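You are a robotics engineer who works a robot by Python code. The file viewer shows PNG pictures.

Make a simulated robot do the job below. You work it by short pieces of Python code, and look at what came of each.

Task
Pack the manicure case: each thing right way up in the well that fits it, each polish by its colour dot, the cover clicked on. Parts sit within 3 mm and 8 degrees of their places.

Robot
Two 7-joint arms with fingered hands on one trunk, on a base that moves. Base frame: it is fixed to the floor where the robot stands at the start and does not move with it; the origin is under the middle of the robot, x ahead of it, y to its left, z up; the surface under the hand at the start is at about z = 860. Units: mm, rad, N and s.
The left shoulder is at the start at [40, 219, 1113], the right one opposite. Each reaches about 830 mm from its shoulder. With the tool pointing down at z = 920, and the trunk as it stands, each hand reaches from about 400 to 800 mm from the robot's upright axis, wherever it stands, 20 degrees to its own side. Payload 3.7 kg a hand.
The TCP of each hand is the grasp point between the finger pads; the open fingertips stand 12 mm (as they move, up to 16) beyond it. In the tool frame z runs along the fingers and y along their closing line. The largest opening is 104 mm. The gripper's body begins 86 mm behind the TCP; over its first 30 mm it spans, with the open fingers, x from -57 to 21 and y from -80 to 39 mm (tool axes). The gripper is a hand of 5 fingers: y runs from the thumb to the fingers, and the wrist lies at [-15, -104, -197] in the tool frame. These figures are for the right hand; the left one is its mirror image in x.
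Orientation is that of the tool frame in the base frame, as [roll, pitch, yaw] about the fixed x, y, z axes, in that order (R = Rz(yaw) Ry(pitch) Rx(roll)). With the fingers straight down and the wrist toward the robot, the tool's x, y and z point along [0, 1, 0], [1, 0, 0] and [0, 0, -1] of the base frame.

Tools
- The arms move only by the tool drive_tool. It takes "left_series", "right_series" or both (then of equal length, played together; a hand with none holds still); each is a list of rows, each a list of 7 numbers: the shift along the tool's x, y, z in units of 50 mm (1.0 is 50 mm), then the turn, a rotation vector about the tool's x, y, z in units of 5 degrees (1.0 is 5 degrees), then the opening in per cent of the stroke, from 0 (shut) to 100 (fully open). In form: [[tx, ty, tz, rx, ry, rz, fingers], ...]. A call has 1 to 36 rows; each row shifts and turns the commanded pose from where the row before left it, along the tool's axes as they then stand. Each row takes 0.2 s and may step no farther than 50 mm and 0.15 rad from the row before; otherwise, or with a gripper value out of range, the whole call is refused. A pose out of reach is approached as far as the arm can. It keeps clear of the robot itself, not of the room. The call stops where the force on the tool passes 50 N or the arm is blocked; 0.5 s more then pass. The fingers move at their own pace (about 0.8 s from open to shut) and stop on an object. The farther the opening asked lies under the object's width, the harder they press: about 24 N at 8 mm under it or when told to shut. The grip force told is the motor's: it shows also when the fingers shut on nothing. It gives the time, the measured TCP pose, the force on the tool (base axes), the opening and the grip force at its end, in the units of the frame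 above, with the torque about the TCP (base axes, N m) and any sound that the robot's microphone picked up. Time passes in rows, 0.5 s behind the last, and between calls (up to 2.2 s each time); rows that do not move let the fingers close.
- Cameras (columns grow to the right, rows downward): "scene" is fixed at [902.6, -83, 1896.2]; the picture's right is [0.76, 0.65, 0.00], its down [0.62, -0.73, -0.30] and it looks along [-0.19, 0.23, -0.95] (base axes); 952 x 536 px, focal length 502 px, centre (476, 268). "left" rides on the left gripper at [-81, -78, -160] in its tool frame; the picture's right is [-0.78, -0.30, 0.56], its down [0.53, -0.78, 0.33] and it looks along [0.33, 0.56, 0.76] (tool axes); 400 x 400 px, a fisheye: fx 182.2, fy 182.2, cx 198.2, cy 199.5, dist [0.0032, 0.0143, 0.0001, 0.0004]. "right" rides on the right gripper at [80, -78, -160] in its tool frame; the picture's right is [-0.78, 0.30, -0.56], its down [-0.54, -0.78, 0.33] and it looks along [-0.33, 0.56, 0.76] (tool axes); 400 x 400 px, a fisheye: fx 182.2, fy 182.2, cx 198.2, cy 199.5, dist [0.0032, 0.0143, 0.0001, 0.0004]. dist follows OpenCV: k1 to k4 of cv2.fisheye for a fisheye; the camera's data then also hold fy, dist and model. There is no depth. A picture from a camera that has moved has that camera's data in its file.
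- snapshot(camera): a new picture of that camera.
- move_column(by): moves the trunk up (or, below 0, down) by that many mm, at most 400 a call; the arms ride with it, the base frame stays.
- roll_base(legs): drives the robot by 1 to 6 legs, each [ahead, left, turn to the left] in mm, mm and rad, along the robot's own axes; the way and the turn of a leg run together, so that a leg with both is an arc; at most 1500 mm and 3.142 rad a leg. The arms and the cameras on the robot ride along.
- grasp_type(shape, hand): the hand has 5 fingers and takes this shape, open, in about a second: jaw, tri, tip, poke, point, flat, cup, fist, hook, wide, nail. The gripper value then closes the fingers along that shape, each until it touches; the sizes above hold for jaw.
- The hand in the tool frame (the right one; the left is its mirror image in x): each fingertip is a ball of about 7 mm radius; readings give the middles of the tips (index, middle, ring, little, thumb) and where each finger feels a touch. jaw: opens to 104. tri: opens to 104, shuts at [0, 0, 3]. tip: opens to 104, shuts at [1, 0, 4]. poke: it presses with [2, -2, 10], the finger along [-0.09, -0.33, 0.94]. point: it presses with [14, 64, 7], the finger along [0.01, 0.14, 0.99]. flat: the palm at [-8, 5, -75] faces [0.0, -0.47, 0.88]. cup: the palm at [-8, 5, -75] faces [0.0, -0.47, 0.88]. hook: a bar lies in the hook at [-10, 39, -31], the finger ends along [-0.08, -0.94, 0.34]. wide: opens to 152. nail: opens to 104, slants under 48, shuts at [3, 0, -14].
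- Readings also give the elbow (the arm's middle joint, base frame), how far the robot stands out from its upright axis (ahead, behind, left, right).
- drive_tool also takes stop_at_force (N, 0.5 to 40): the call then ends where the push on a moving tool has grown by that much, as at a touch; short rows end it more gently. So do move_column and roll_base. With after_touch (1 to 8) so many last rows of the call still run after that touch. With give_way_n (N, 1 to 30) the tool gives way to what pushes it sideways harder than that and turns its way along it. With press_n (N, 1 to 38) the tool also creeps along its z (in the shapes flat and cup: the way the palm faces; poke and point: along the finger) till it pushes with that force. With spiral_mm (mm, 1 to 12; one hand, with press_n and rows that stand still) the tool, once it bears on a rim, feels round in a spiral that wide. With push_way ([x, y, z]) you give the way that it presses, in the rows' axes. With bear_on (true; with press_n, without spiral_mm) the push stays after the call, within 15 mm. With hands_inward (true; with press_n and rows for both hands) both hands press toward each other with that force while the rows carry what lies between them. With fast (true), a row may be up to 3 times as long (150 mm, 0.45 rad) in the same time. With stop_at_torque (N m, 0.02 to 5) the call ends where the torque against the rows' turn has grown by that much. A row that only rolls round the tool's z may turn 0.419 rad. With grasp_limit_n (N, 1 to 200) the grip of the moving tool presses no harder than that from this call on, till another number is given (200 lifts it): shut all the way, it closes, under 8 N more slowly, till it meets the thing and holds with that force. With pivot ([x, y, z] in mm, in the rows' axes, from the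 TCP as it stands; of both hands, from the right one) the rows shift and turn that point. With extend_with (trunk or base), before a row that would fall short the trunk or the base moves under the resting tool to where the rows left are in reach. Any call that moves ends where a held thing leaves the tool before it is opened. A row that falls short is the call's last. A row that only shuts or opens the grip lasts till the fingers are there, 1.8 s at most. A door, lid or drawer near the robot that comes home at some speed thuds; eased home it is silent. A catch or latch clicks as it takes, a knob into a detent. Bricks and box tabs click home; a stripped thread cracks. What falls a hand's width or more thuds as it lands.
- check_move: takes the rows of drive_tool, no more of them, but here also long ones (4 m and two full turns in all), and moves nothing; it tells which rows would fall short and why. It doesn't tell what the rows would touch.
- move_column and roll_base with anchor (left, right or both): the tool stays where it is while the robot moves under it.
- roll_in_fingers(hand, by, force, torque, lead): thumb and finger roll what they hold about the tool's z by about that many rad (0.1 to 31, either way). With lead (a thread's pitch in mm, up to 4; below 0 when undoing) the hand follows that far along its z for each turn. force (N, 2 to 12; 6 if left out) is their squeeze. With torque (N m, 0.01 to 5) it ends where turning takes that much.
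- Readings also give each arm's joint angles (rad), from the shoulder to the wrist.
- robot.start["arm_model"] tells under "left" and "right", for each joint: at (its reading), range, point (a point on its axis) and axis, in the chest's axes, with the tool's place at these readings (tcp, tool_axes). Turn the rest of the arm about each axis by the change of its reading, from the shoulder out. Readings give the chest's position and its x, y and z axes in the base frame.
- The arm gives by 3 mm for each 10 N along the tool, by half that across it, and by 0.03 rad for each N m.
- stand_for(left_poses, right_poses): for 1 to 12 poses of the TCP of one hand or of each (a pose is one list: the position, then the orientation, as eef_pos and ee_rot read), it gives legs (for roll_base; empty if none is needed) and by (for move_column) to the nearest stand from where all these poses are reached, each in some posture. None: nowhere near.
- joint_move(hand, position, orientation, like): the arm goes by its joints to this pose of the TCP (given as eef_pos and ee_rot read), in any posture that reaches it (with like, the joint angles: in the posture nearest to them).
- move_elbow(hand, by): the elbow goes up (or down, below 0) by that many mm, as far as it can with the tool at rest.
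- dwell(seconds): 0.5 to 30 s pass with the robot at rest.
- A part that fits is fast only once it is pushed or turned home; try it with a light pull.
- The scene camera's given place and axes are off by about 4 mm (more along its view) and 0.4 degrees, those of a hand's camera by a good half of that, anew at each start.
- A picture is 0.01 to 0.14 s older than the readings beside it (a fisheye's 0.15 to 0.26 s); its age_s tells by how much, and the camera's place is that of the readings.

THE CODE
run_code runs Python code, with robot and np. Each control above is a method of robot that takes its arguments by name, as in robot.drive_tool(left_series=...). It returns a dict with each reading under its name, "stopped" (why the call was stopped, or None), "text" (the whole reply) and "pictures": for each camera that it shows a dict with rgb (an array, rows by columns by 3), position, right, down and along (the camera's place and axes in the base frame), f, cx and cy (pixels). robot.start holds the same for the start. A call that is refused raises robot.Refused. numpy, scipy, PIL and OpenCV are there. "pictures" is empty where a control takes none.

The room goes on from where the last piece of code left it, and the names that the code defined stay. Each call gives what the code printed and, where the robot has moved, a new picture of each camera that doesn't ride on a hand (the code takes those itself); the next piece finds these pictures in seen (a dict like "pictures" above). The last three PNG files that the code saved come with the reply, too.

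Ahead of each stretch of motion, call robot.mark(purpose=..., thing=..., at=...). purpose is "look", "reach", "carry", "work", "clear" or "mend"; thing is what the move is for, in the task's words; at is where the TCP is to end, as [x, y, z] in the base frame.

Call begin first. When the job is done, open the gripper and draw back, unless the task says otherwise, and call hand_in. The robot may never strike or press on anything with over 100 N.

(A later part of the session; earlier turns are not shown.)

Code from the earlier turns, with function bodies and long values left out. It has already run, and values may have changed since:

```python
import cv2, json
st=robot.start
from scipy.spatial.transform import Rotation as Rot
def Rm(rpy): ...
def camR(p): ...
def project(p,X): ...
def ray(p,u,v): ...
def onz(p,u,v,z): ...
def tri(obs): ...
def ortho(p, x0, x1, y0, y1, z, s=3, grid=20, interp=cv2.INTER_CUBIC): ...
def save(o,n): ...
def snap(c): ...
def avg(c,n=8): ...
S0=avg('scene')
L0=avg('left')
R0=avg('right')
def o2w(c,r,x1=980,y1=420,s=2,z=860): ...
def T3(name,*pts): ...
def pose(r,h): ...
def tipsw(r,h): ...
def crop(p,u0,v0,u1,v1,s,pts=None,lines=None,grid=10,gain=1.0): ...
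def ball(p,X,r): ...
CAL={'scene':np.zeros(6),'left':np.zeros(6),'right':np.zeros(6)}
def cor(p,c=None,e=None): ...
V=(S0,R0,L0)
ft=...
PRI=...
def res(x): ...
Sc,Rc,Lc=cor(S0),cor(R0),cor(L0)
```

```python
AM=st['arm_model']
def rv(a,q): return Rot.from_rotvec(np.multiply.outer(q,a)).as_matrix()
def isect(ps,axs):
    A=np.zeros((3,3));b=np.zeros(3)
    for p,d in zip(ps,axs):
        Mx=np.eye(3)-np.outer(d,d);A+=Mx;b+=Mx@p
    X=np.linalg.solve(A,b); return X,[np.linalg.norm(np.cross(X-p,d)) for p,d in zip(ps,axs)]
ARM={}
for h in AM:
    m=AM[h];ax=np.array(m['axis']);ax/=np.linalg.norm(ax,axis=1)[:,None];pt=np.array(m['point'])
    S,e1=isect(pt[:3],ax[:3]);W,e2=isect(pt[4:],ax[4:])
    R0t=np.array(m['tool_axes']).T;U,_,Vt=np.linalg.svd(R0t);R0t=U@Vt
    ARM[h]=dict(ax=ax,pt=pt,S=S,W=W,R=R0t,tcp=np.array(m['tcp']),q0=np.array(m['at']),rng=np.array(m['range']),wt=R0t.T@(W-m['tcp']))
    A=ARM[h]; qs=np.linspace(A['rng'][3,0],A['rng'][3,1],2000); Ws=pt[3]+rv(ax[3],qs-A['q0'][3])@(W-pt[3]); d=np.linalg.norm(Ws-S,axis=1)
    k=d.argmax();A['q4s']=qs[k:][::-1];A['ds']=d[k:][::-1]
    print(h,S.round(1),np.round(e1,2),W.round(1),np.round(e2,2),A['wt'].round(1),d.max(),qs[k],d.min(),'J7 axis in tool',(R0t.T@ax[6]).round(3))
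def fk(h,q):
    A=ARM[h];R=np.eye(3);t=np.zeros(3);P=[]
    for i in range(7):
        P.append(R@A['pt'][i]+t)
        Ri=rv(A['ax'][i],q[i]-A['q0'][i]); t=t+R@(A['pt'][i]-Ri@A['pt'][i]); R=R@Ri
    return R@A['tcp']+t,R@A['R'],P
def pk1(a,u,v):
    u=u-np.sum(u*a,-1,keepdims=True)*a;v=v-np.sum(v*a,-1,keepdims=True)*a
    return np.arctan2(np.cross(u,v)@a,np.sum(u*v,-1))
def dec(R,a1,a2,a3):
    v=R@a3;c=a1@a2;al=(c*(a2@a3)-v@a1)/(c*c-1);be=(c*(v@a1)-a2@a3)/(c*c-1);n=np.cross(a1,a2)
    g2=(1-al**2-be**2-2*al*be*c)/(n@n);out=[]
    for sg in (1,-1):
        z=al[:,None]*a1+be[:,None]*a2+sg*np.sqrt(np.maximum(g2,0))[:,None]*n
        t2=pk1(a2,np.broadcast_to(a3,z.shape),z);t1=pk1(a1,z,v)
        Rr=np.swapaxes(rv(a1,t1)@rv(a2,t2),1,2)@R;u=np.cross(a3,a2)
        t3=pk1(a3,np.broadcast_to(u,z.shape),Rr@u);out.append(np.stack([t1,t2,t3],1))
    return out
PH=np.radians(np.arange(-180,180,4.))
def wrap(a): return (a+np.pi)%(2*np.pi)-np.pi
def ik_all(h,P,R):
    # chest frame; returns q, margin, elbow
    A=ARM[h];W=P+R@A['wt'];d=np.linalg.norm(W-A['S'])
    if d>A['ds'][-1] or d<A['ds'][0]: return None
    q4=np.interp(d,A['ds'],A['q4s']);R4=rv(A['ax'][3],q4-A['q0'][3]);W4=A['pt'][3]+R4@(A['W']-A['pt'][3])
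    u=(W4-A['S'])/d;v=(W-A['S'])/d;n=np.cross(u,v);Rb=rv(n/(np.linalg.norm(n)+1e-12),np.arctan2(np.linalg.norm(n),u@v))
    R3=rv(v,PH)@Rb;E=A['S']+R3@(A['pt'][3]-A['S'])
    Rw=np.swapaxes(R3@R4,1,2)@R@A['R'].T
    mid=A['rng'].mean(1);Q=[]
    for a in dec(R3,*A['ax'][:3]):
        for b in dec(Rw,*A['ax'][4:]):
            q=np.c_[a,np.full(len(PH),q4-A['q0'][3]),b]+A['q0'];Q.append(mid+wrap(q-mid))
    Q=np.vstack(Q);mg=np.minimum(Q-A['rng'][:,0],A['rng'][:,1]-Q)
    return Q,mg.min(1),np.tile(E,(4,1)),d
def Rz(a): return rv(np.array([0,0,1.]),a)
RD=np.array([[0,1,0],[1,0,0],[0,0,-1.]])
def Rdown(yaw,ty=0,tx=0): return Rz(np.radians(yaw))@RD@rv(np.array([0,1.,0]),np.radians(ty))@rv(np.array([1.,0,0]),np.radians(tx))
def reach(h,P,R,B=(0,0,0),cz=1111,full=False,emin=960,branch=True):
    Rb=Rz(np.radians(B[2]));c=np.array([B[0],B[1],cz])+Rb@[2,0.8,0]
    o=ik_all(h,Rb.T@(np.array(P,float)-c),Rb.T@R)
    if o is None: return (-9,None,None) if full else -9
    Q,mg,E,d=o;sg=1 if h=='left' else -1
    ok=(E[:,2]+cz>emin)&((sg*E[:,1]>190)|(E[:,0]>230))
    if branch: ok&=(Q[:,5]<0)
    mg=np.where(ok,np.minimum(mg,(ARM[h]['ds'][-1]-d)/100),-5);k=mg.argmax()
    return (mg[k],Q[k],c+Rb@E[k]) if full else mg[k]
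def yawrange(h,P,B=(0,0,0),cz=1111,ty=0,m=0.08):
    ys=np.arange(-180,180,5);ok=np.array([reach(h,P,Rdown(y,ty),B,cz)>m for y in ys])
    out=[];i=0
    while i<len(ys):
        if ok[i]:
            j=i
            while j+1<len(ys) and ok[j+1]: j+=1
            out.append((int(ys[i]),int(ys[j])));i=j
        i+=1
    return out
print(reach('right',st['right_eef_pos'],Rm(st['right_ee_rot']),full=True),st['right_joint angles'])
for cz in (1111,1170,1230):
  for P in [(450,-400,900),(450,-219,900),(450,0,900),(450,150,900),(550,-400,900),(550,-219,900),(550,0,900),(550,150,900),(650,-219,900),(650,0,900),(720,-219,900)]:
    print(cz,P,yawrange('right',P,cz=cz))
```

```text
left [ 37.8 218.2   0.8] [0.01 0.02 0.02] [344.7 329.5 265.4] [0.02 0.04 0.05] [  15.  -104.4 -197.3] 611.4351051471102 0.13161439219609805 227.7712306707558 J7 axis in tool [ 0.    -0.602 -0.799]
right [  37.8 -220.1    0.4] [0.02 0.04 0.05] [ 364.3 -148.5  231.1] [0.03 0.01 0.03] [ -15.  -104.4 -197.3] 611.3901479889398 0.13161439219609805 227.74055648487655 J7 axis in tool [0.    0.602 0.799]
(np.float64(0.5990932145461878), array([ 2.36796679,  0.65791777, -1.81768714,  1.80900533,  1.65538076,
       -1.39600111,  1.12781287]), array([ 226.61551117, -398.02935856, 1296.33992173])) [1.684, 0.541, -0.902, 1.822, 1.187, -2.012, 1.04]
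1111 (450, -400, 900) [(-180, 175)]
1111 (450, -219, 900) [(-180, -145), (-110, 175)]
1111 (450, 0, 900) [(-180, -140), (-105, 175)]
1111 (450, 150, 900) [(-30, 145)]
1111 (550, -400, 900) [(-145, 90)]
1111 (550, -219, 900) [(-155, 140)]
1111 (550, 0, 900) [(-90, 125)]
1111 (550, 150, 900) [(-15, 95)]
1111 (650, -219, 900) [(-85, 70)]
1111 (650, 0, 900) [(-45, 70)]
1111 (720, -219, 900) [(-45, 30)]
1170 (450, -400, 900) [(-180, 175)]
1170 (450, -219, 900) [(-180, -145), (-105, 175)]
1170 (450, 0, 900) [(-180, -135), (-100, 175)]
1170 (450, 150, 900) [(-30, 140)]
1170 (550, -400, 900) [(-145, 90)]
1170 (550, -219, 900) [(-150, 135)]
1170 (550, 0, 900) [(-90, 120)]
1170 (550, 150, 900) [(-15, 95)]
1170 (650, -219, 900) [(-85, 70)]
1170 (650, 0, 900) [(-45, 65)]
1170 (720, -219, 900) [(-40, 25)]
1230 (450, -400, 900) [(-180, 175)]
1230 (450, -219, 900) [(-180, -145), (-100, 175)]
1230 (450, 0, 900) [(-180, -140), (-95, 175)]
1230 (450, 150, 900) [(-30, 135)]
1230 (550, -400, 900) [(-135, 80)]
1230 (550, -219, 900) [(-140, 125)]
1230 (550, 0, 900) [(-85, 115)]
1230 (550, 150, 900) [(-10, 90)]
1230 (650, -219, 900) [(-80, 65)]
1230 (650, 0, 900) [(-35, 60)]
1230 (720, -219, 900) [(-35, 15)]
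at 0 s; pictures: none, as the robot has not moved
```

```python
from scipy.ndimage import map_coordinates, gaussian_filter1d
G={}   # parameters
def setp(n,**k):
    for a,v in k.items(): G[n+'.'+a]=float(v)
def loc(g,n,a,b,z=0):
    # frame: b forward at yaw, a to the left
    t=np.radians(g[n+'.t']);a=np.asarray(a,float);b=np.asarray(b,float)
    return np.stack([g[n+'.x']+b*np.cos(t)-a*np.sin(t),g[n+'.y']+b*np.sin(t)+a*np.cos(t),g[n+'.z']+z+0*a],-1)
def toloc(n,x,y):
    t=np.radians(G[n+'.t']);dx=x-G[n+'.x'];dy=y-G[n+'.y'];return -dx*np.sin(t)+dy*np.cos(t),dx*np.cos(t)+dy*np.sin(t)
def circ(a,b,d,n=24):
    t=np.arange(n)*2*np.pi/n; N=np.c_[np.cos(t),np.sin(t)]; return np.array([a,b])+N*d/2,N
def rect(a,b,w,l,nw=6,nl=6,m=3):
    P=[];N=[]
    for s in (1,-1):
        for t in np.linspace(-1,1,nw): P.append((a+t*max(w/2-m,0),b+s*l/2));N.append((0,s))
        for t in np.linspace(-1,1,nl): P.append((a+s*w/2,b+t*max(l/2-m,0)));N.append((s,0))
    return np.array(P),np.array(N,float)
setp('case',x=635.5,y=255,z=883.6,t=-15.5);setp('tray',x=556.7,y=-75.2,z=888.6,t=-11.3)
WL={'buffer':(689.8,287.6,90,24.5),'brush':(663.5,193,72,28),'pads':(653,316.8,53),'gold1':(641.2,272.2,31),'gold2':(629.8,234.4,31),'cream':(615.5,194.6,45),'pumice':(603.3,328.2,60,38),'tips':(585.5,269,41,41),'wax':(568.5,210.8,38)}
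WU={'yellow':(606.5,-11.5,27,27),'blue':(597,-58.5,27,27),'green':(588,-105,27,27),'red':(578.3,-151.5,27,27),'oil':(521,-43.3,22),'base':(512.8,-86,29),'remover':(504.5,-137,38),'slot1':(533,17.3,6,20),'slot2':(528.5,-6,6,20),'big':(576.5,24.7,11.5),'small':(537.3,-175,7.5)}
for fr,Wd in (('case',WL),('tray',WU)):
    for k,v in Wd.items():
        a,b=toloc(fr,v[0],v[1]); setp('w_'+k,a=a,b=b,w=v[2])
        if len(v)>3: setp('w_'+k,l=v[3])
setp('caseo',a=0,b=0,w=232,l=154);setp('trayo',a=0,b=0,w=222,l=142)
TH={'cream':(584.3,78.4,898.4,0,44),'pads':(861.7,-177.1,897.6,0,52),'wax':(923,-21.8,896,0,37),'gold1':(663,51,892,0,29.5),'gold2':(868.8,-32,892,0,29.5),'tips':(903.8,38,895,0,40,40),'buffer':(487,104.5,890,96.5,88,23),'pumice':(440,-4.5,890,70,58,36),'fileA':(917,-180,873,-10.5,73,18),'fileB':(753,-213,873,79.5,73,18),'brush':(886,-86,890,100,70,26)}
for k,v in TH.items():
    setp(k,x=v[0],y=v[1],z=v[2],t=v[3]);setp('s_'+k,w=v[4])
    if len(v)>5: setp('s_'+k,l=v[5])
def feat(g,f):
    # f=(frame, shape name, hole?)
    fr,sh,hole=f[:3];a=g.get(sh+'.a',0.);b=g.get(sh+'.b',0.)
    if sh+'.l' in g:
        w0,l0=G[sh+'.w'],G[sh+'.l'];P,N=rect(a,b,g[sh+'.w'],g[sh+'.l'],*NS.setdefault(sh,(int(np.clip(w0/4,2,24)),int(np.clip(l0/4,2,20)))),m=3 if min(w0,l0)>10 else 2.5)
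    else: P,N=circ(a,b,g[sh+'.w'],NS.setdefault(sh,int(np.clip(G[sh+'.w']*.8,14,32))))
    X=loc(g,fr,P[:,0],P[:,1],g.get(sh+'.h',0.));t=np.radians(g[fr+'.t'])
    Nw=np.c_[N[:,1]*np.cos(t)-N[:,0]*np.sin(t),N[:,1]*np.sin(t)+N[:,0]*np.cos(t),0*N[:,0]]
    return X,Nw*(-1 if hole else 1)   # normal points out of the solid
NS={}
def lin(p):
    if 'lin' not in p: p['lin']=(p['rgb']/255.)**2.0
    return p['lin']
def samp(im,uv): return np.stack([map_coordinates(im[...,c],[uv[...,1],uv[...,0]],order=1,mode='nearest') for c in range(3)],-1)
def edges(p,f,rad=2.5,g=None):
    g=g or G;q=cor(p);X,N=feat(g,f);T=np.cross([0,0,1.],N)
    uv=project(q,X);t=project(q,X+T*.5)-uv;t/=np.linalg.norm(t,axis=1)[:,None];n=np.c_[-t[:,1],t[:,0]]
    dn=np.sum((project(q,X+N*.5)-uv)*n,1)*2;n*=np.sign(dn)[:,None]
    s=np.arange(-rad-2,rad+2.01,.125)
    I=np.mean([samp(lin(p),uv[:,None]+s[None,:,None]*n[:,None]+k*t[:,None]) for k in (-.6,0,.6)],0)
    D=gaussian_filter1d(I,3.5,axis=1,order=1)*8
    pol=f[3] if len(f)>3 else -1
    Dm=np.linalg.norm(D,axis=2) if pol==0 else (pol*D.sum(2)/1.732 if np.isscalar(pol) else D@np.array(pol))
    sc=Dm*np.exp(-.5*(s/(rad*.9))**2)*(abs(s)<=rad);k=sc.argmax(1);out=np.zeros(len(X));stg=np.zeros(len(X))
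    for i in range(len(X)):
        j=k[i]
        while 0<j<len(s)-1 and max(Dm[i,j-1],Dm[i,j+1])>Dm[i,j]: j+=1 if Dm[i,j+1]>Dm[i,j-1] else -1
        w=np.clip(Dm[i]-.5*Dm[i,j],0,None)*(abs(s-s[j])<1.3);out[i]=(w@s)/(w.sum()+1e-12);stg[i]=Dm[i,j]
    wallv=np.sum((q['position']-X)*N,1)>0
    wpx=np.abs(np.sum((project(q,X-[0,0,12])-uv)*n,1))
    ok=(stg>.012)&(abs(out)<rad)&(np.hypot(uv[:,0]-q['cx'],uv[:,1]-q['cy'])<(210 if 'model' in q else 1e4))&(uv.min(1)>3)&(uv[:,0]<p['rgb'].shape[1]-4)&(uv[:,1]<p['rgb'].shape[0]-4)
    if 'mask' in p: ok&=map_coordinates(p['mask'],[uv[:,1],uv[:,0]],order=0,mode='nearest')==0
    ok&=stg>.2*np.median(stg[ok]) if ok.any() else ok
    sig=np.where(wallv,.6,.25)
    return dict(f=f,idx=np.where(ok)[0],uv=(uv+out[:,None]*n)[ok],n=n[ok],sig=sig[ok],wall=wallv[ok])
EPRI=np.array([1.,1.,1.,.3,.3,.3])
def fit(views,free,cams=(),pri=None,rad=(3,2,1.5),extra=None,pe=True,verbose=True,epri=None):
    pri=pri or {}
    free=[k for k in free if k in G];g0={k:G[k] for k in free}
    pv=[p for p,_ in views if pe and p['cam']!='scene']
    for rd in rad:
        E=[[edges(p,f,rd) for f in fs] for p,fs in views]
        x0=np.r_[[G[k] for k in free],np.concatenate([CAL[c] for c in cams]+[p.get('e',np.zeros(6)) for p in pv]+[np.zeros(0)])]
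        def un(x):
            g=dict(G);g.update(zip(free,x));i=len(free);C=dict(CAL)
            for c in cams: C[c]=x[i:i+6];i+=6
            e={}
            for p in pv: e[id(p)]=x[i:i+6];i+=6
            return g,C,e
        def rs(x,rob=True):
            g,C,e=un(x);r=[];cache={}
            for (p,fs),Es in zip(views,E):
                q=cor(p,C[p['cam']],e.get(id(p)))
                Xs=[]
                for d in Es:
                    k=d['f'][:2]
                    if k not in cache: cache[k]=feat(g,d['f'])[0]
                    Xs.append(cache[k][d['idx']])
                bias=g.get('bias.'+p['cam'],0.)
                z=(np.sum((project(q,np.vstack(Xs))-np.vstack([d['uv'] for d in Es]))*np.vstack([d['n'] for d in Es]),1)+bias)/np.concatenate([d['sig'] for d in Es])
                r.append(np.sign(z)*np.sqrt(2.*np.log1p(z*z/2.)+1e-18)*.6 if rob else z)
            if not rob: return r
            for c in cams: r.append(C[c]/PRI[c])
            for p in pv: r.append(e[id(p)]/p.get('epri',EPRI if epri is None else epri))
            r.append([(g[k]-pri[k][0])/pri[k][1] if k in pri else (g[k]-g0[k])/15 for k in free])
            if extra: r.append(extra(g,C,e))
            return np.concatenate(r)
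        x=x0.copy()
        for it in range(6):
            r0=rs(x);J=np.stack([(rs(x+np.eye(len(x))[i]*1e-3)-r0)/1e-3 for i in range(len(x))],1)
            dx=-np.linalg.solve(J.T@J+1e-6*np.eye(len(x)),J.T@r0);a=1.
            while a>.05 and np.sum(rs(x+a*dx)**2)>np.sum(r0**2): a/=2
            x=x+a*dx
            if np.abs(dx*a).max()<.02: break
        g,C,e=un(x);G.update(g)
        for c in cams: CAL[c]=C[c].copy()
        for p in pv: p['e']=e[id(p)].copy()
    sd=np.sqrt(np.diag(np.linalg.inv(J.T@J+1e-6*np.eye(len(x)))));SD.update(zip(free,sd))
    if verbose:
        print('fit',[(p['cam'],len(z),round(float(np.median(abs(z))),2)) for (p,_),z in zip(views,rs(x,False))])
        for i,c in enumerate(cams): print(c,CAL[c].round(1),sd[len(free)+6*i:len(free)+6*i+6].round(1))
    return E
SD={}
def show(*ns):
    for n in ns: print(n,' '.join('%s=%.1f(%.1f)'%(k.split('.')[1],v,SD.get(k,0)) for k,v in G.items() if k.split('.')[0]==n))
def keys(n,s): return [n+'.'+c for c in s]
def overlay(p,fs,s=4,box=None,gain=1.2,E=None,pad=8):
    q=cor(p);Xs=np.vstack([feat(G,f)[0] for f in fs]);uv=project(q,Xs)
    if box is None: box=(*np.maximum(np.floor(uv.min(0))-pad,0),*np.minimum(np.ceil(uv.max(0))+pad,p['rgb'].shape[1::-1]))
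    s=min(s,1500/(box[2]-box[0]),1300/(box[3]-box[1]))
    o=crop(q,*box,s,gain=gain,grid=20)
    for u in uv: cv2.circle(o,tuple((((u-box[:2])*s-.5)*16).round().astype(int)),22,(255,0,0),-1,cv2.LINE_AA,4)
    return o
FL=[('case','w_'+k,1) for k in WL];FU=[('tray','w_'+k,1) for k in WU]
FCO=[('case','caseo',0)];FTO=[('tray','trayo',0)]
FT={k:(k,'s_'+k,0,{'gold1':0,'gold2':0,'fileA':(-1,.5,.5),'fileB':(-1,.5,.5),'pumice':0,'wax':(-1,0,0)}.get(k,-1)) for k in TH}
def ftip(g,C,e):
    return np.concatenate([(project(cor(V[j],C[V[j]['cam']],np.zeros(6) if j else None),P)-uv)/s for j,P,uv,s in ft])
wk=[k for k in G if k.startswith('w_')]
def tie(g):
    r=[(g['w_'+k+'.b']-g['w_yellow.b'])/.1 for k in ('blue','green','red')]+[(g['w_'+k+'.'+c]-g['w_yellow.w'])/.1 for k in ('yellow','blue','green','red') for c in 'wl']
    r+=[g['w_big.b']/.02,g['w_small.b']/.02,(g['w_big.a']+g['w_small.a'])/.05,(g['w_gold1.w']-g['w_gold2.w'])/.1,(g['w_tips.w']-g['w_tips.l'])/.1]
    return np.array(r)
views0=[(S0,FL+FU+FTO+FCO),(R0,FL+FU+FTO),(L0,FL+FU+FCO)]
import time;t0=time.time()
E=fit(views0,keys('case','xyzt')+keys('tray','xyzt')+wk+keys('caseo','wl')+keys('trayo','abwl'),cams=('scene','right','left'),extra=lambda g,C,e:np.r_[ftip(g,C,e),tie(g)],pe=False)
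print(time.time()-t0)
show('case','tray','caseo','trayo',*['w_'+k for k in list(WL)+list(WU)])
save(overlay(S0,FL+FU+FTO+FCO+list(FT.values()),5),'a.png');save(overlay(R0,FL+FU+FTO+FCO+list(FT.values()),7),'b.png');save(overlay(L0,FL+FU+FTO+FCO+list(FT.values()),7,gain=1.5),'c.png')
```

```text
fit [('scene', 730, 0.2), ('right', 636, 0.22), ('left', 634, 0.24)]
scene [ 3.8 15.4 -0.   0.8  0.1  1.7] [3.1 3.  2.1 2.9 3.  2.1]
right [-6.9  1.6 -4.1  1.5 -0.1 -3.3] [2.7 2.4 1.8 0.8 0.9 1.1]
left [-0.7 -0.1 -1.3  0.7 -0.8  3.1] [2.8 2.2 1.7 0.8 1.  1.1]
12.649106502532959
case x=630.8(1.1) y=258.9(0.9) z=882.4(1.9) t=-16.3(0.2)
tray x=556.1(0.9) y=-75.6(0.8) z=887.8(1.9) t=-11.3(0.1)
caseo a=0.0(0.0) b=0.0(0.0) w=231.8(0.9) l=152.2(0.6)
trayo a=0.5(0.3) b=0.0(0.3) w=222.9(0.8) l=139.6(0.5)
w_buffer a=44.6(0.5) b=49.7(0.3) w=90.9(0.9) l=25.9(0.3)
w_brush a=-54.0(0.4) b=49.5(0.3) w=72.9(0.7) l=29.3(0.3)
w_pads a=61.7(0.4) b=5.0(0.3) w=52.5(0.4)
w_gold1 a=15.7(0.3) b=5.9(0.3) w=30.7(0.3)
w_gold2 a=-23.8(0.3) b=5.7(0.3) w=30.7(0.3)
w_cream a=-65.9(0.4) b=2.8(0.3) w=44.8(0.4)
w_pumice a=59.6(0.4) b=-45.9(0.3) w=61.1(0.7) l=39.1(0.4)
w_tips a=-3.1(0.3) b=-45.9(0.3) w=41.3(0.4) l=41.3(0.4)
w_wax a=-63.7(0.4) b=-47.0(0.3) w=37.9(0.4)
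w_yellow a=72.0(0.4) b=35.7(0.3) w=27.2(0.2) l=27.2(0.2)
w_blue a=24.3(0.3) b=35.7(0.3) w=27.2(0.2) l=27.2(0.2)
w_green a=-23.3(0.4) b=35.7(0.3) w=27.2(0.2) l=27.2(0.2)
w_red a=-71.1(0.4) b=35.7(0.3) w=27.2(0.2) l=27.2(0.2)
w_oil a=24.3(0.4) b=-41.8(0.4) w=22.0(0.4)
w_base a=-19.5(0.4) b=-41.8(0.3) w=29.1(0.4)
w_remover a=-71.0(0.4) b=-40.0(0.3) w=38.8(0.4)
w_slot1 a=86.1(0.5) b=-41.8(0.5) w=6.3(0.6) l=19.5(0.8)
w_slot2 a=62.1(0.4) b=-41.8(0.5) w=6.4(0.6) l=19.1(0.8)
w_big a=101.8(0.4) b=-0.0(0.0) w=11.6(0.4)
w_small a=-101.8(0.4) b=0.0(0.0) w=6.7(0.5)
at 0 s; pictures: a.png, b.png, c.png
```

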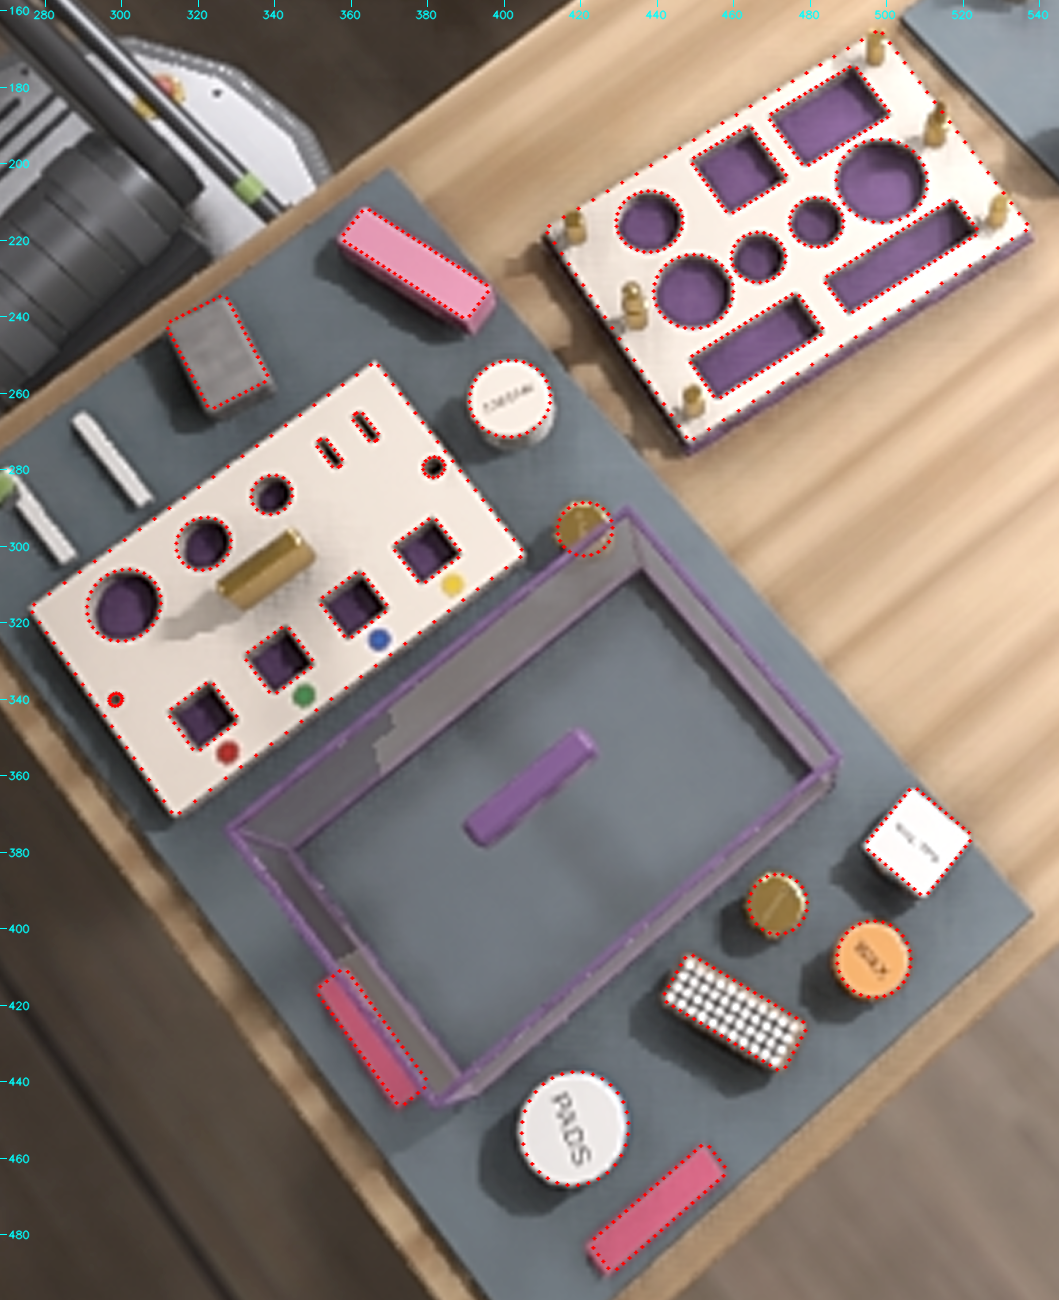

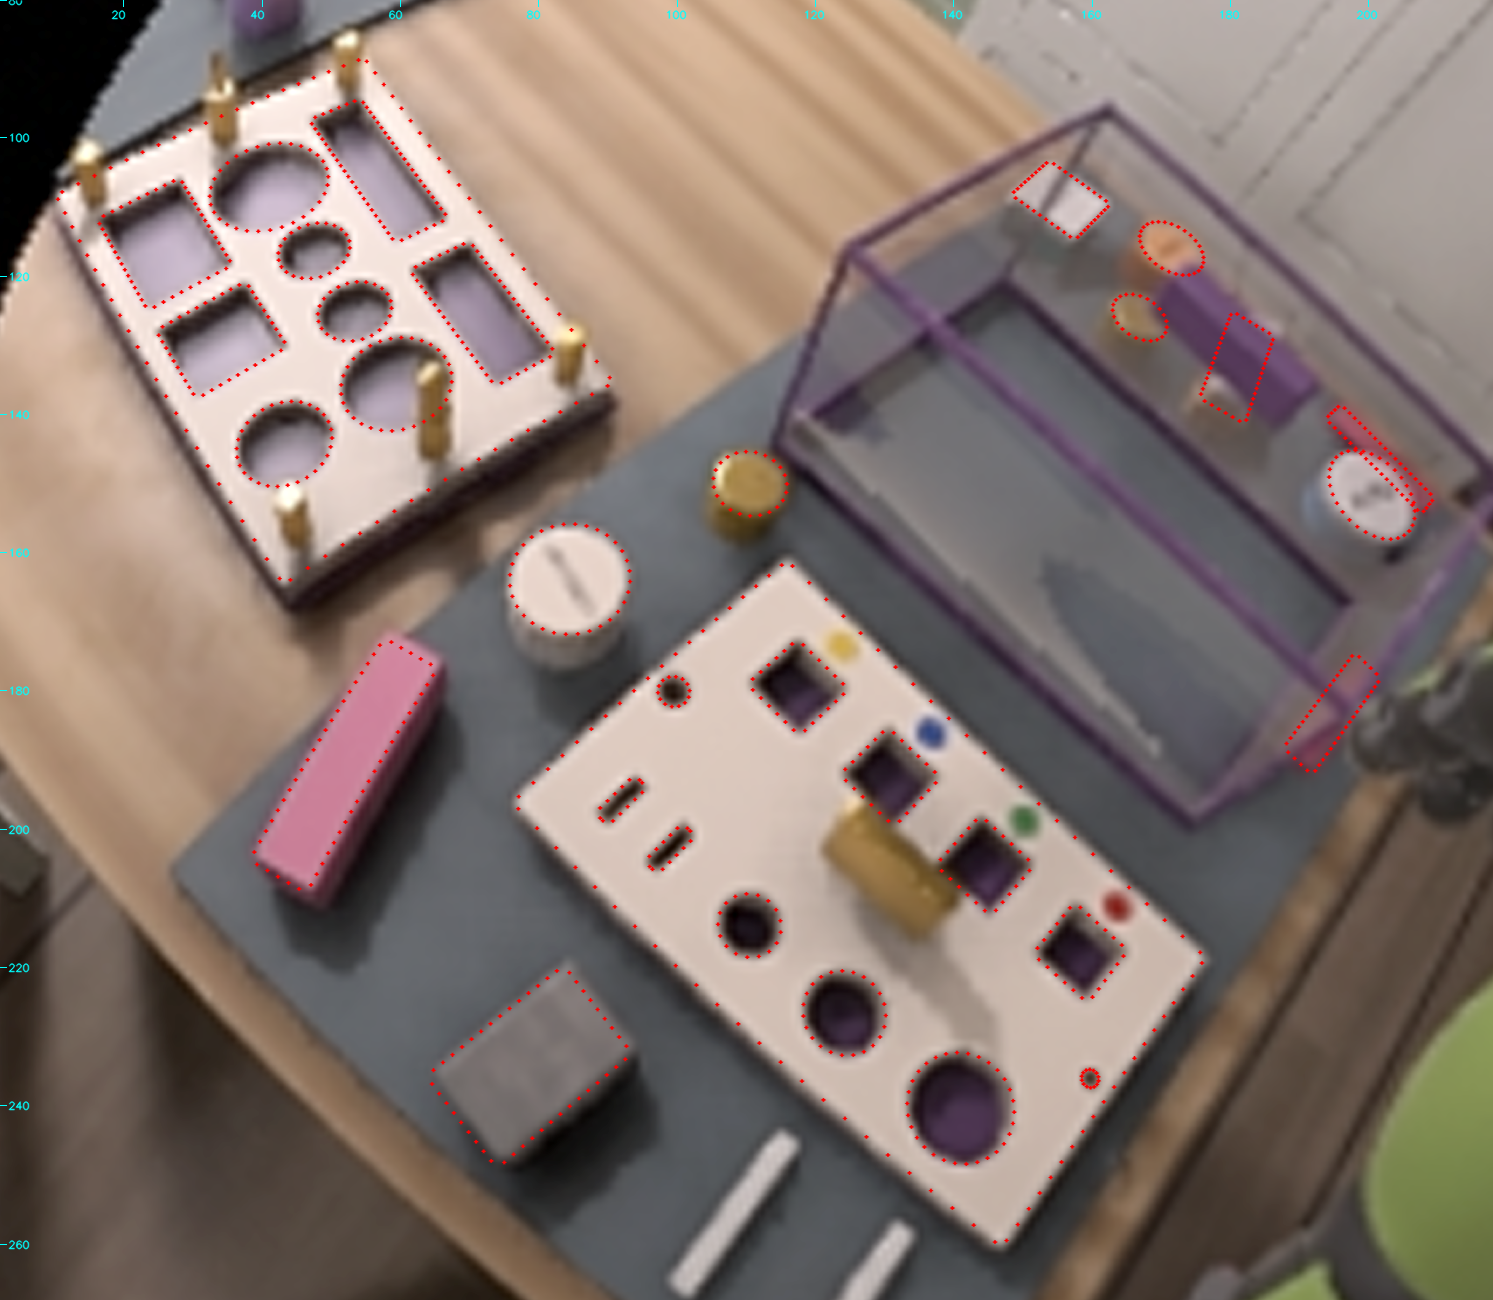

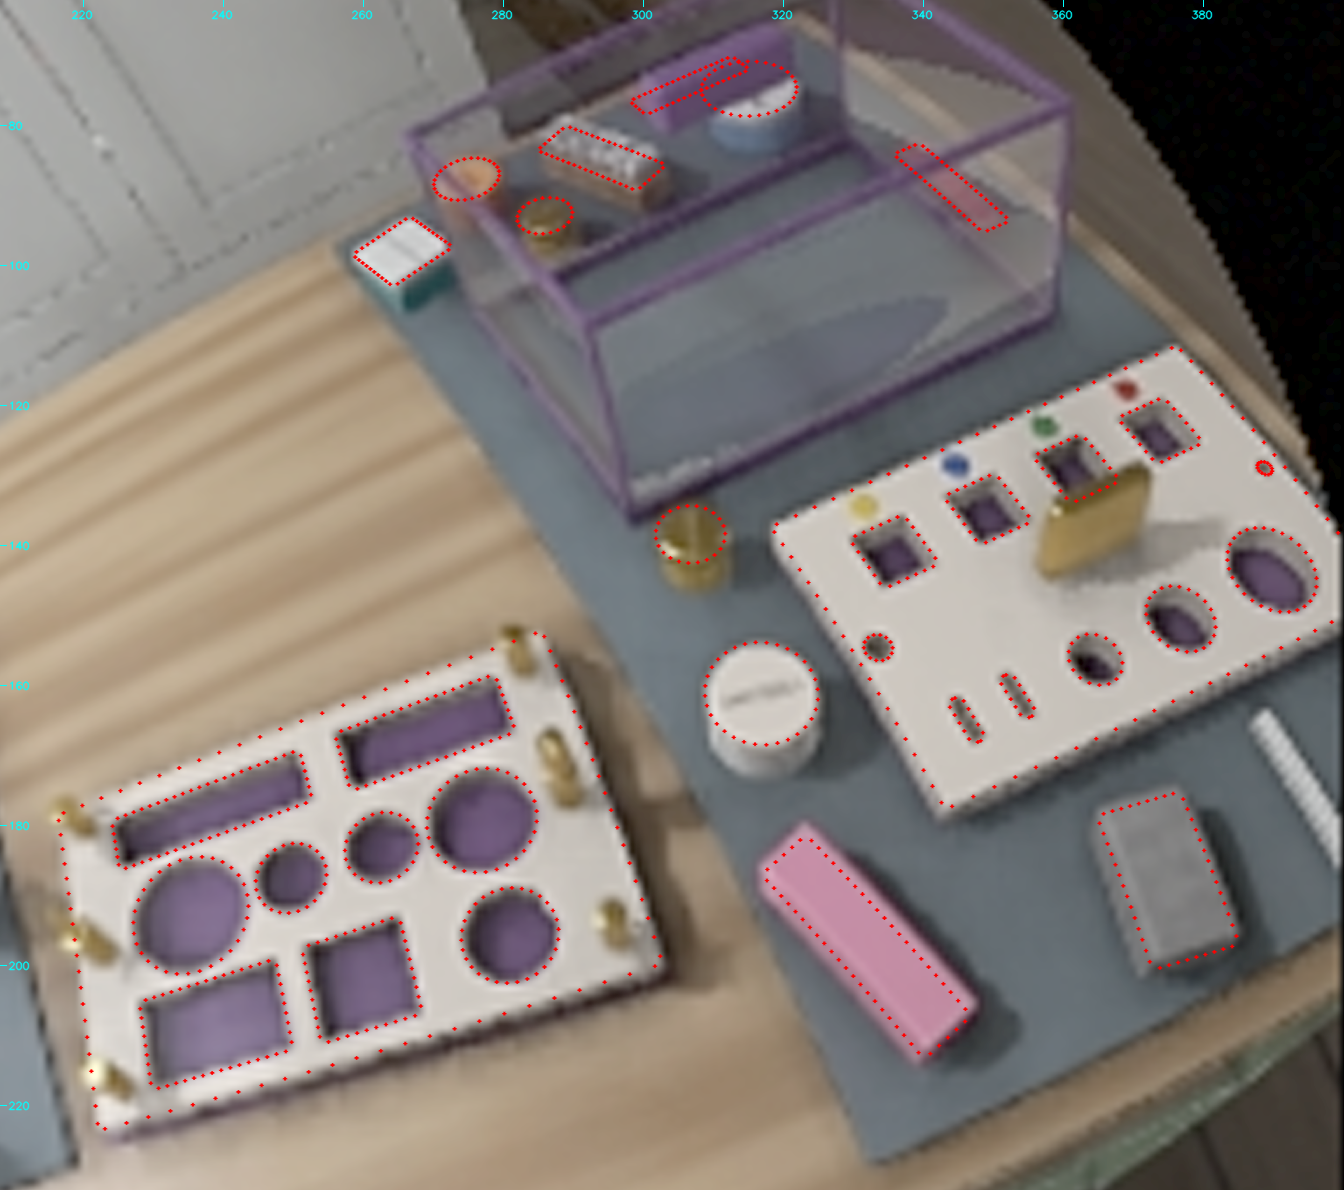

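```python
vis={'cream':'SRL','pads':'SR','wax':'SRL','gold1':'RL','gold2':'SL','tips':'SRL','buffer':'SRL','pumice':'SRL','fileA':'S','fileB':'SL','brush':'S'}
VV={'S':S0,'R':R0,'L':L0}
for k in TH:
    fr=keys(k,'xyz')+([k+'.t'] if len(TH[k])>5 else [])+keys('s_'+k,'wl')
    pri={k+'.z':(872,.5)} if 'file' in k else {}
    if k=='brush': pri={'brush.z':(887,.5)};FT[k]=(k,'s_'+k,0,(-1,-.3,.5))
    if k=='fileB': pri.update({'s_fileB.w':(G['s_fileA.w'],.1),'s_fileB.l':(G['s_fileA.l'],.1)})
    fit([(VV[c],[FT[k]]) for c in vis[k]],fr,pri=pri,rad=(2,1.5,1.2),pe=False,verbose=False);show(k,'s_'+k)
Sc,Rc,Lc=cor(S0),cor(R0),cor(L0)
def cS(x,y): return (Sc,270+x/3.9,158+y/3.9)
print('cover top corners')
cc=[tri([(Sc,432,290.5),(Rc,125.3,115.8),(Lc,292.3,108.3)]),tri([(Sc,487.3,356),(Rc,162.7,95.7),(Lc,266.8,81.3)]),tri([(Sc,329,374.3),(Lc,361,77)]),tri([(Sc,383.5,445.3),(Lc,326.5,54.7)])]
for c in cc: print(c)
print('bottom',tri([(Rc,114.5,144.3),(Lc,298.7,136.5)]),tri([(Rc,174.7,199.5),(Lc,359,107.7)]))
save(crop(Rc,0,80,100,175,13,gain=1.1),'a.png');save(crop(Lc,210,145,310,230,14,gain=1.3),'b.png');save(crop(Sc,405,160,545,280,10),'c.png')
```

```text
cream x=583.6(0.2) y=78.6(0.2) z=897.7(0.6) t=0.0(0.0)
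s_cream w=42.5(0.4)
pads x=860.8(0.2) y=-177.7(0.3) z=897.1(0.7) t=0.0(0.0)
s_pads w=51.1(0.4)
wax x=922.7(0.3) y=-22.2(0.3) z=895.7(0.5) t=0.0(0.0)
s_wax w=35.6(0.4)
gold1 x=661.5(0.8) y=51.3(0.4) z=894.3(1.2) t=0.0(0.0)
s_gold1 w=28.5(0.7)
gold2 x=867.7(0.4) y=-32.4(0.4) z=892.2(1.0) t=0.0(0.0)
s_gold2 w=28.7(0.6)
tips x=903.7(0.2) y=37.6(0.3) z=895.2(0.4) t=-0.3(0.7)
s_tips w=39.0(0.5) l=39.7(0.4)
buffer x=488.6(0.3) y=103.1(0.1) z=894.0(0.5) t=97.0(0.3)
s_buffer w=88.7(0.6) l=24.1(0.3)
pumice x=442.0(0.2) y=-5.2(0.2) z=892.0(0.5) t=70.2(0.5)
s_pumice w=56.8(0.5) l=35.9(0.3)
fileA x=916.5(0.2) y=-182.3(0.5) z=872.0(0.5) t=-11.2(0.5)
s_fileA w=73.2(1.0) l=17.3(0.5)
fileB x=752.6(0.4) y=-213.5(0.2) z=872.6(0.4) t=77.0(0.5)
s_fileB w=73.2(0.1) l=17.3(0.1)
brush x=885.4(0.3) y=-86.4(0.2) z=887.0(0.5) t=99.7(0.4)
s_brush w=65.5(0.5) l=24.0(0.3)
cover top corners
(array([696.42180617,  57.41533788, 993.44802017]), [0.22377262281703922, 0.9303900465583942, 1.0710515555151208])
(array([851.50256615,  30.87901188, 992.82961874]), [0.4153258241873138, 0.9533449802888677, 1.0227692789443539])
(array([ 657.920256  , -174.4231578 ,  991.99597215]), [1.5282826332285728, 1.5282826332286297])
(array([ 811.88877648, -199.55836025,  990.72727096]), [1.7679001946952102, 1.7679001946951471])
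bottom (array([697.02278549,  57.6377006 , 873.56494819]), [0.7576963096541176, 0.7576963096538288]) (array([ 654.27235462, -173.90585138,  878.54075392]), [1.0762304666483837, 1.0762304666482991])
at 0 s; pictures: a.png, b.png, c.png
```

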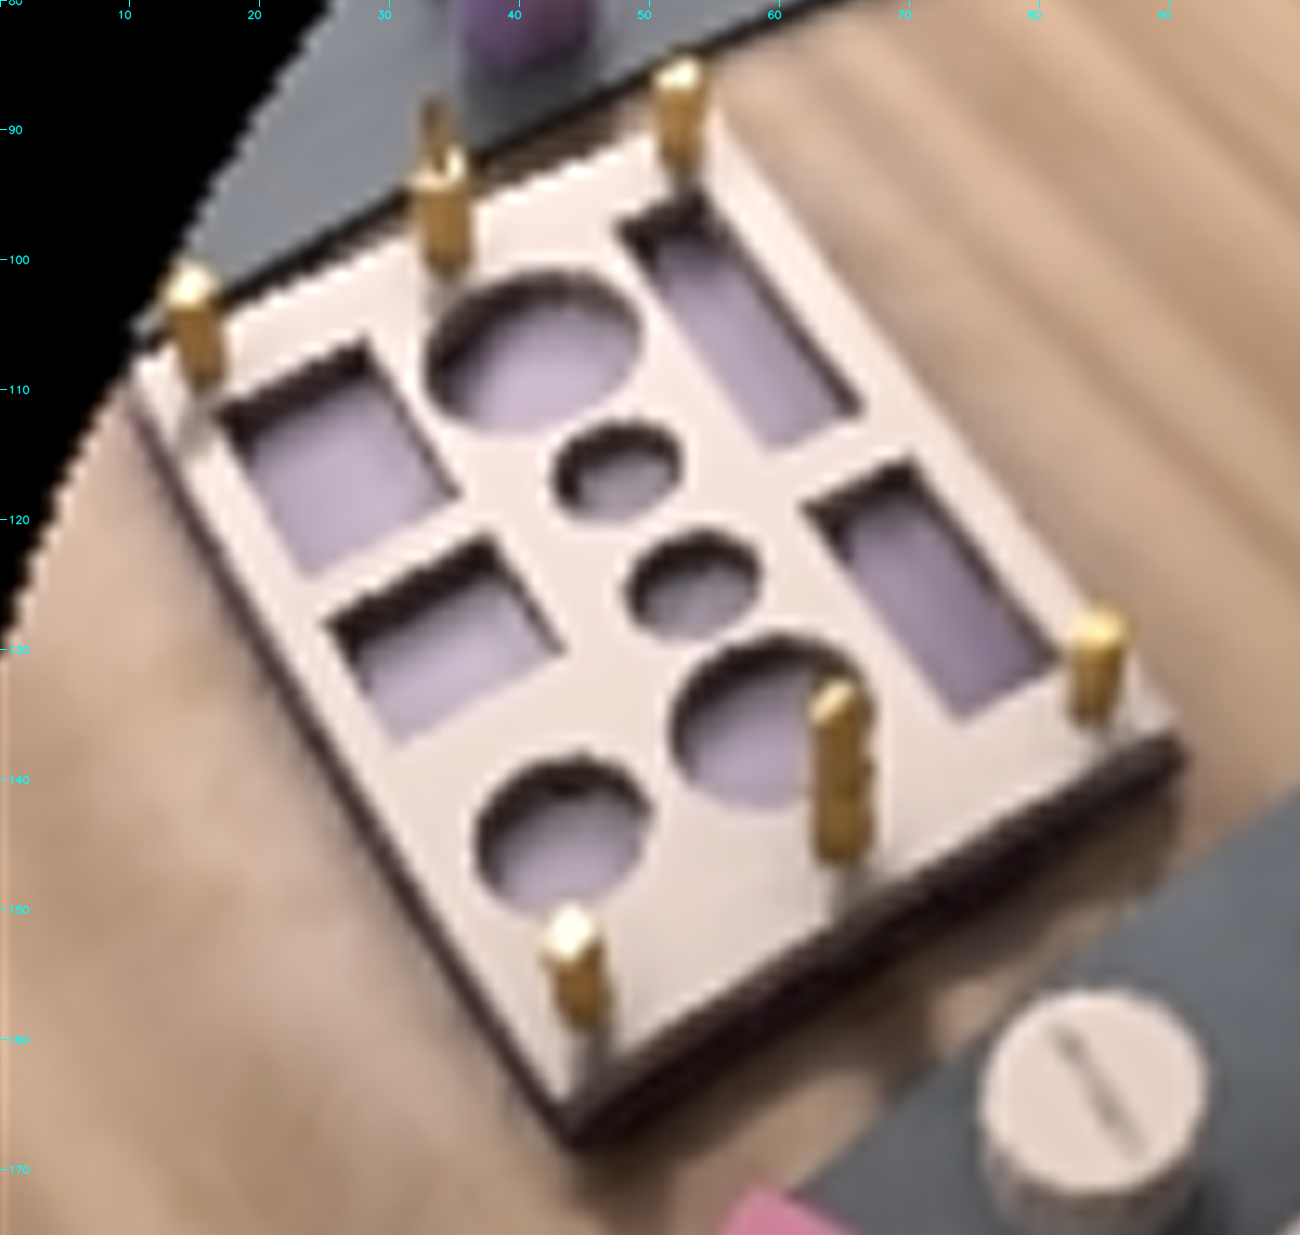

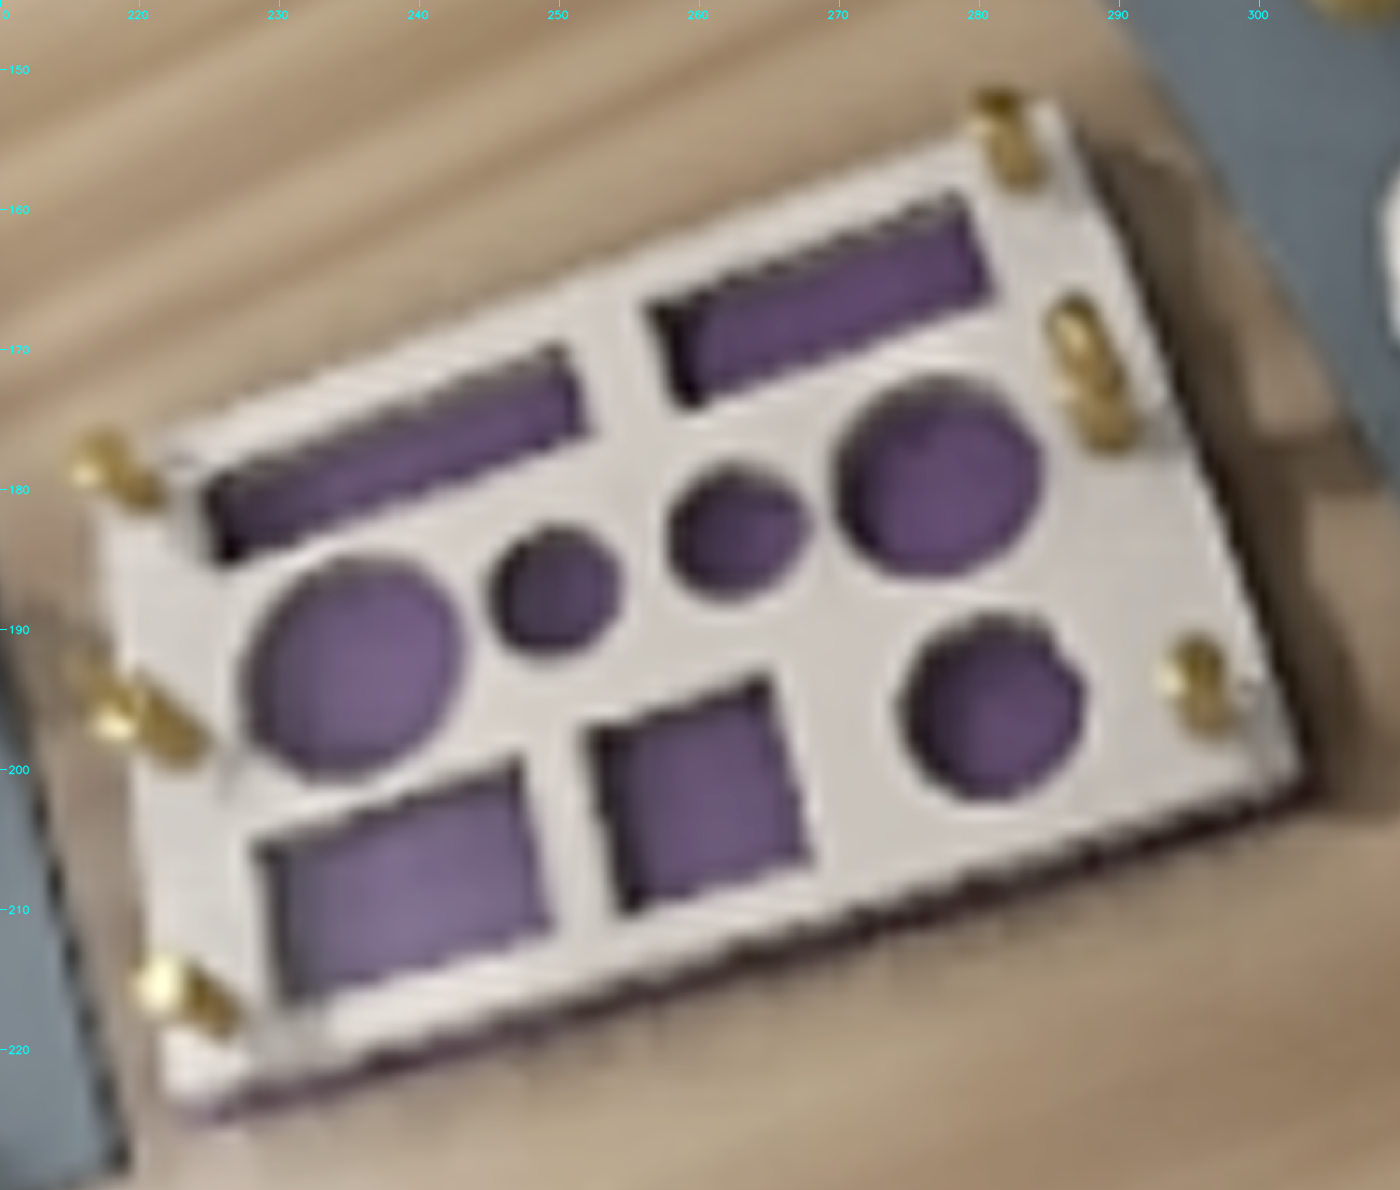

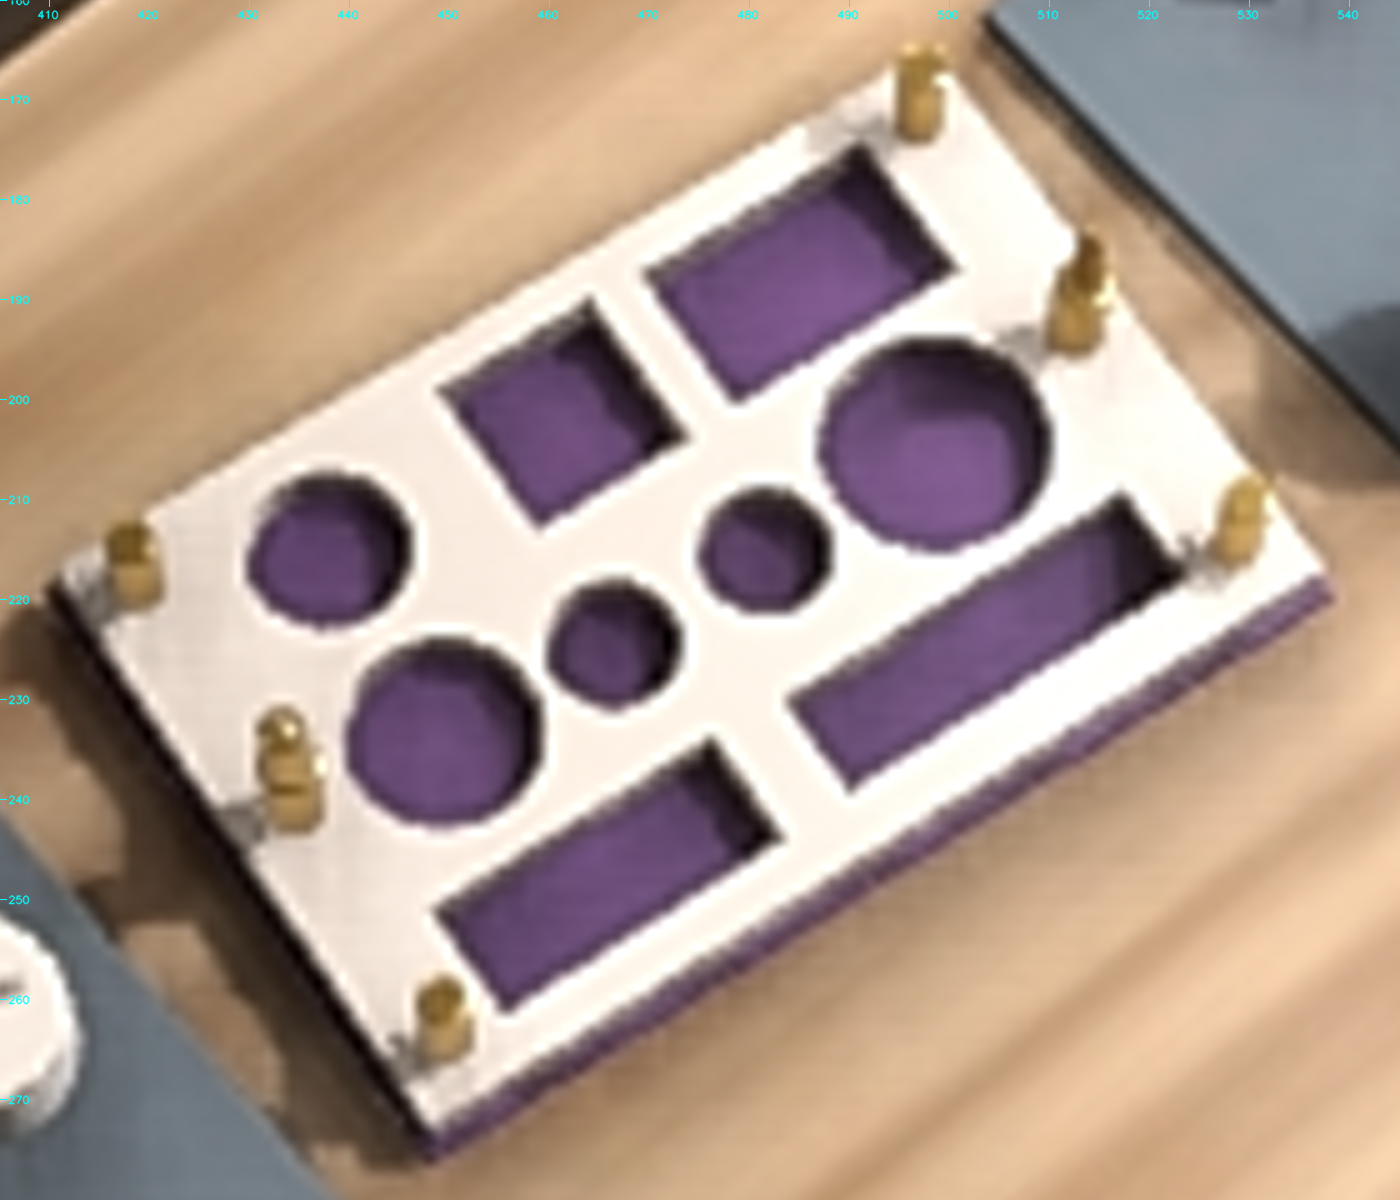

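```python
def T(n,*o):
    X,e=tri(o);print(n,X.round(1),np.round(e,1),'case',np.round(toloc('case',X[0],X[1]),1));return X
T('post NR',(Sc,418.2,214.6),(Rc,44.2,151.6),(Lc,295.5,192.8))
T('post FR',(Sc,449.3,260),(Rc,85,128.7),(Lc,281.3,153.3))
T('post FL',(Sc,530,210),(Rc,52.4,85.8),(Lc,217,177.8))
T('post NL',(Sc,497.5,166.3),(Rc,14.8,101.7),(Lc,221.5,215.3))
T('pin R',(Sc,433.3,233),(Rc,64.5,133.8),(Lc,286.6,168))
T('pin L',(Sc,514.3,184.5),(Rc,33.5,88.2),(Lc,215.8,192.5))
print('wall bottom tips corner'); 
for z in (870,872,874): print(z,project(Rc,loc(G,'case',-3.1+20.6,-45.9-20.6,z-G['case.z'])),project(Rc,loc(G,'case',-3.1+20.6,-45.9-20.6,0)))
T('green top',(Sc,626,230.7),(Rc,79.2,49.2))
T('blue top',(Sc,607,216.2),(Rc,69.2,53))
T('oil top',(Sc,624.4,205.3),(Rc,63.8,47.7))
T('remover top',(Sc,562,180.5),(Rc,40.7,64.3))
T('base top',(Sc,537.8,136.8),(Lc,185,221.3))
for n,uv in [('red',(599.5,184)),('yellow',(584,168.7))]: print(n,onz(Sc,*uv,930))
save(crop(Lc,160,140,230,245,12,gain=1.3),'a.png');save(crop(Lc,345,115,400,165,20,gain=1.3),'b.png');save(np.hstack([crop(Sc,315,285,365,325,15,gain=1.2),crop(Sc,382,345,432,385,15,gain=1.2)]),'c.png')
```

```text
post NR [543.4 177.6 906.8] [0.3 1.1 1.1] case [-102.5  -61.2]
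post FR [661.1 142.9 906.5] [0.4 1.1 0.8] case [-102.8   61.6]
post FL [718.7 340.1 906.9] [0.1 1.  1.1] case [102.6  61.6]
post NL [600.6 374.5 909. ] [0.9 1.3 0.6] case [102.5 -61.4]
pin R [602.3 161.6 927.5] [0.3 0.7 0.6] case [-1.013e+02 -1.000e-01]
pin L [660.4 356.7 927. ] [0.2 0.4 0.5] case [102.2   1. ]
wall bottom tips corner
870 [ 25.38138542 130.68474606] [ 24.58464401 127.77639409]
872 [ 25.25321023 130.22192392] [ 24.58464401 127.77639409]
874 [ 25.12481139 129.75638127] [ 24.58464401 127.77639409]
green top [903.9 419.8 935.2] [0.2 0.2] case [231.  217.1]
blue top [855.2 419.9 936.3] [0.5 0.5] case [217.5 170.3]
oil top [868.4 465.4 934.3] [0. 0.] case [264.8 170.3]
remover top [735.2 422.  942. ] [0.4 0.4] case [185.8  54.6]
base top [630.2 474.1 937.9] [0.6 0.6] case [206.4 -60.8]
red [799.02187575 474.15379523 930.        ]
yellow [752.07259582 482.11979393 930.        ]
at 0 s; pictures: a.png, b.png, c.png
```

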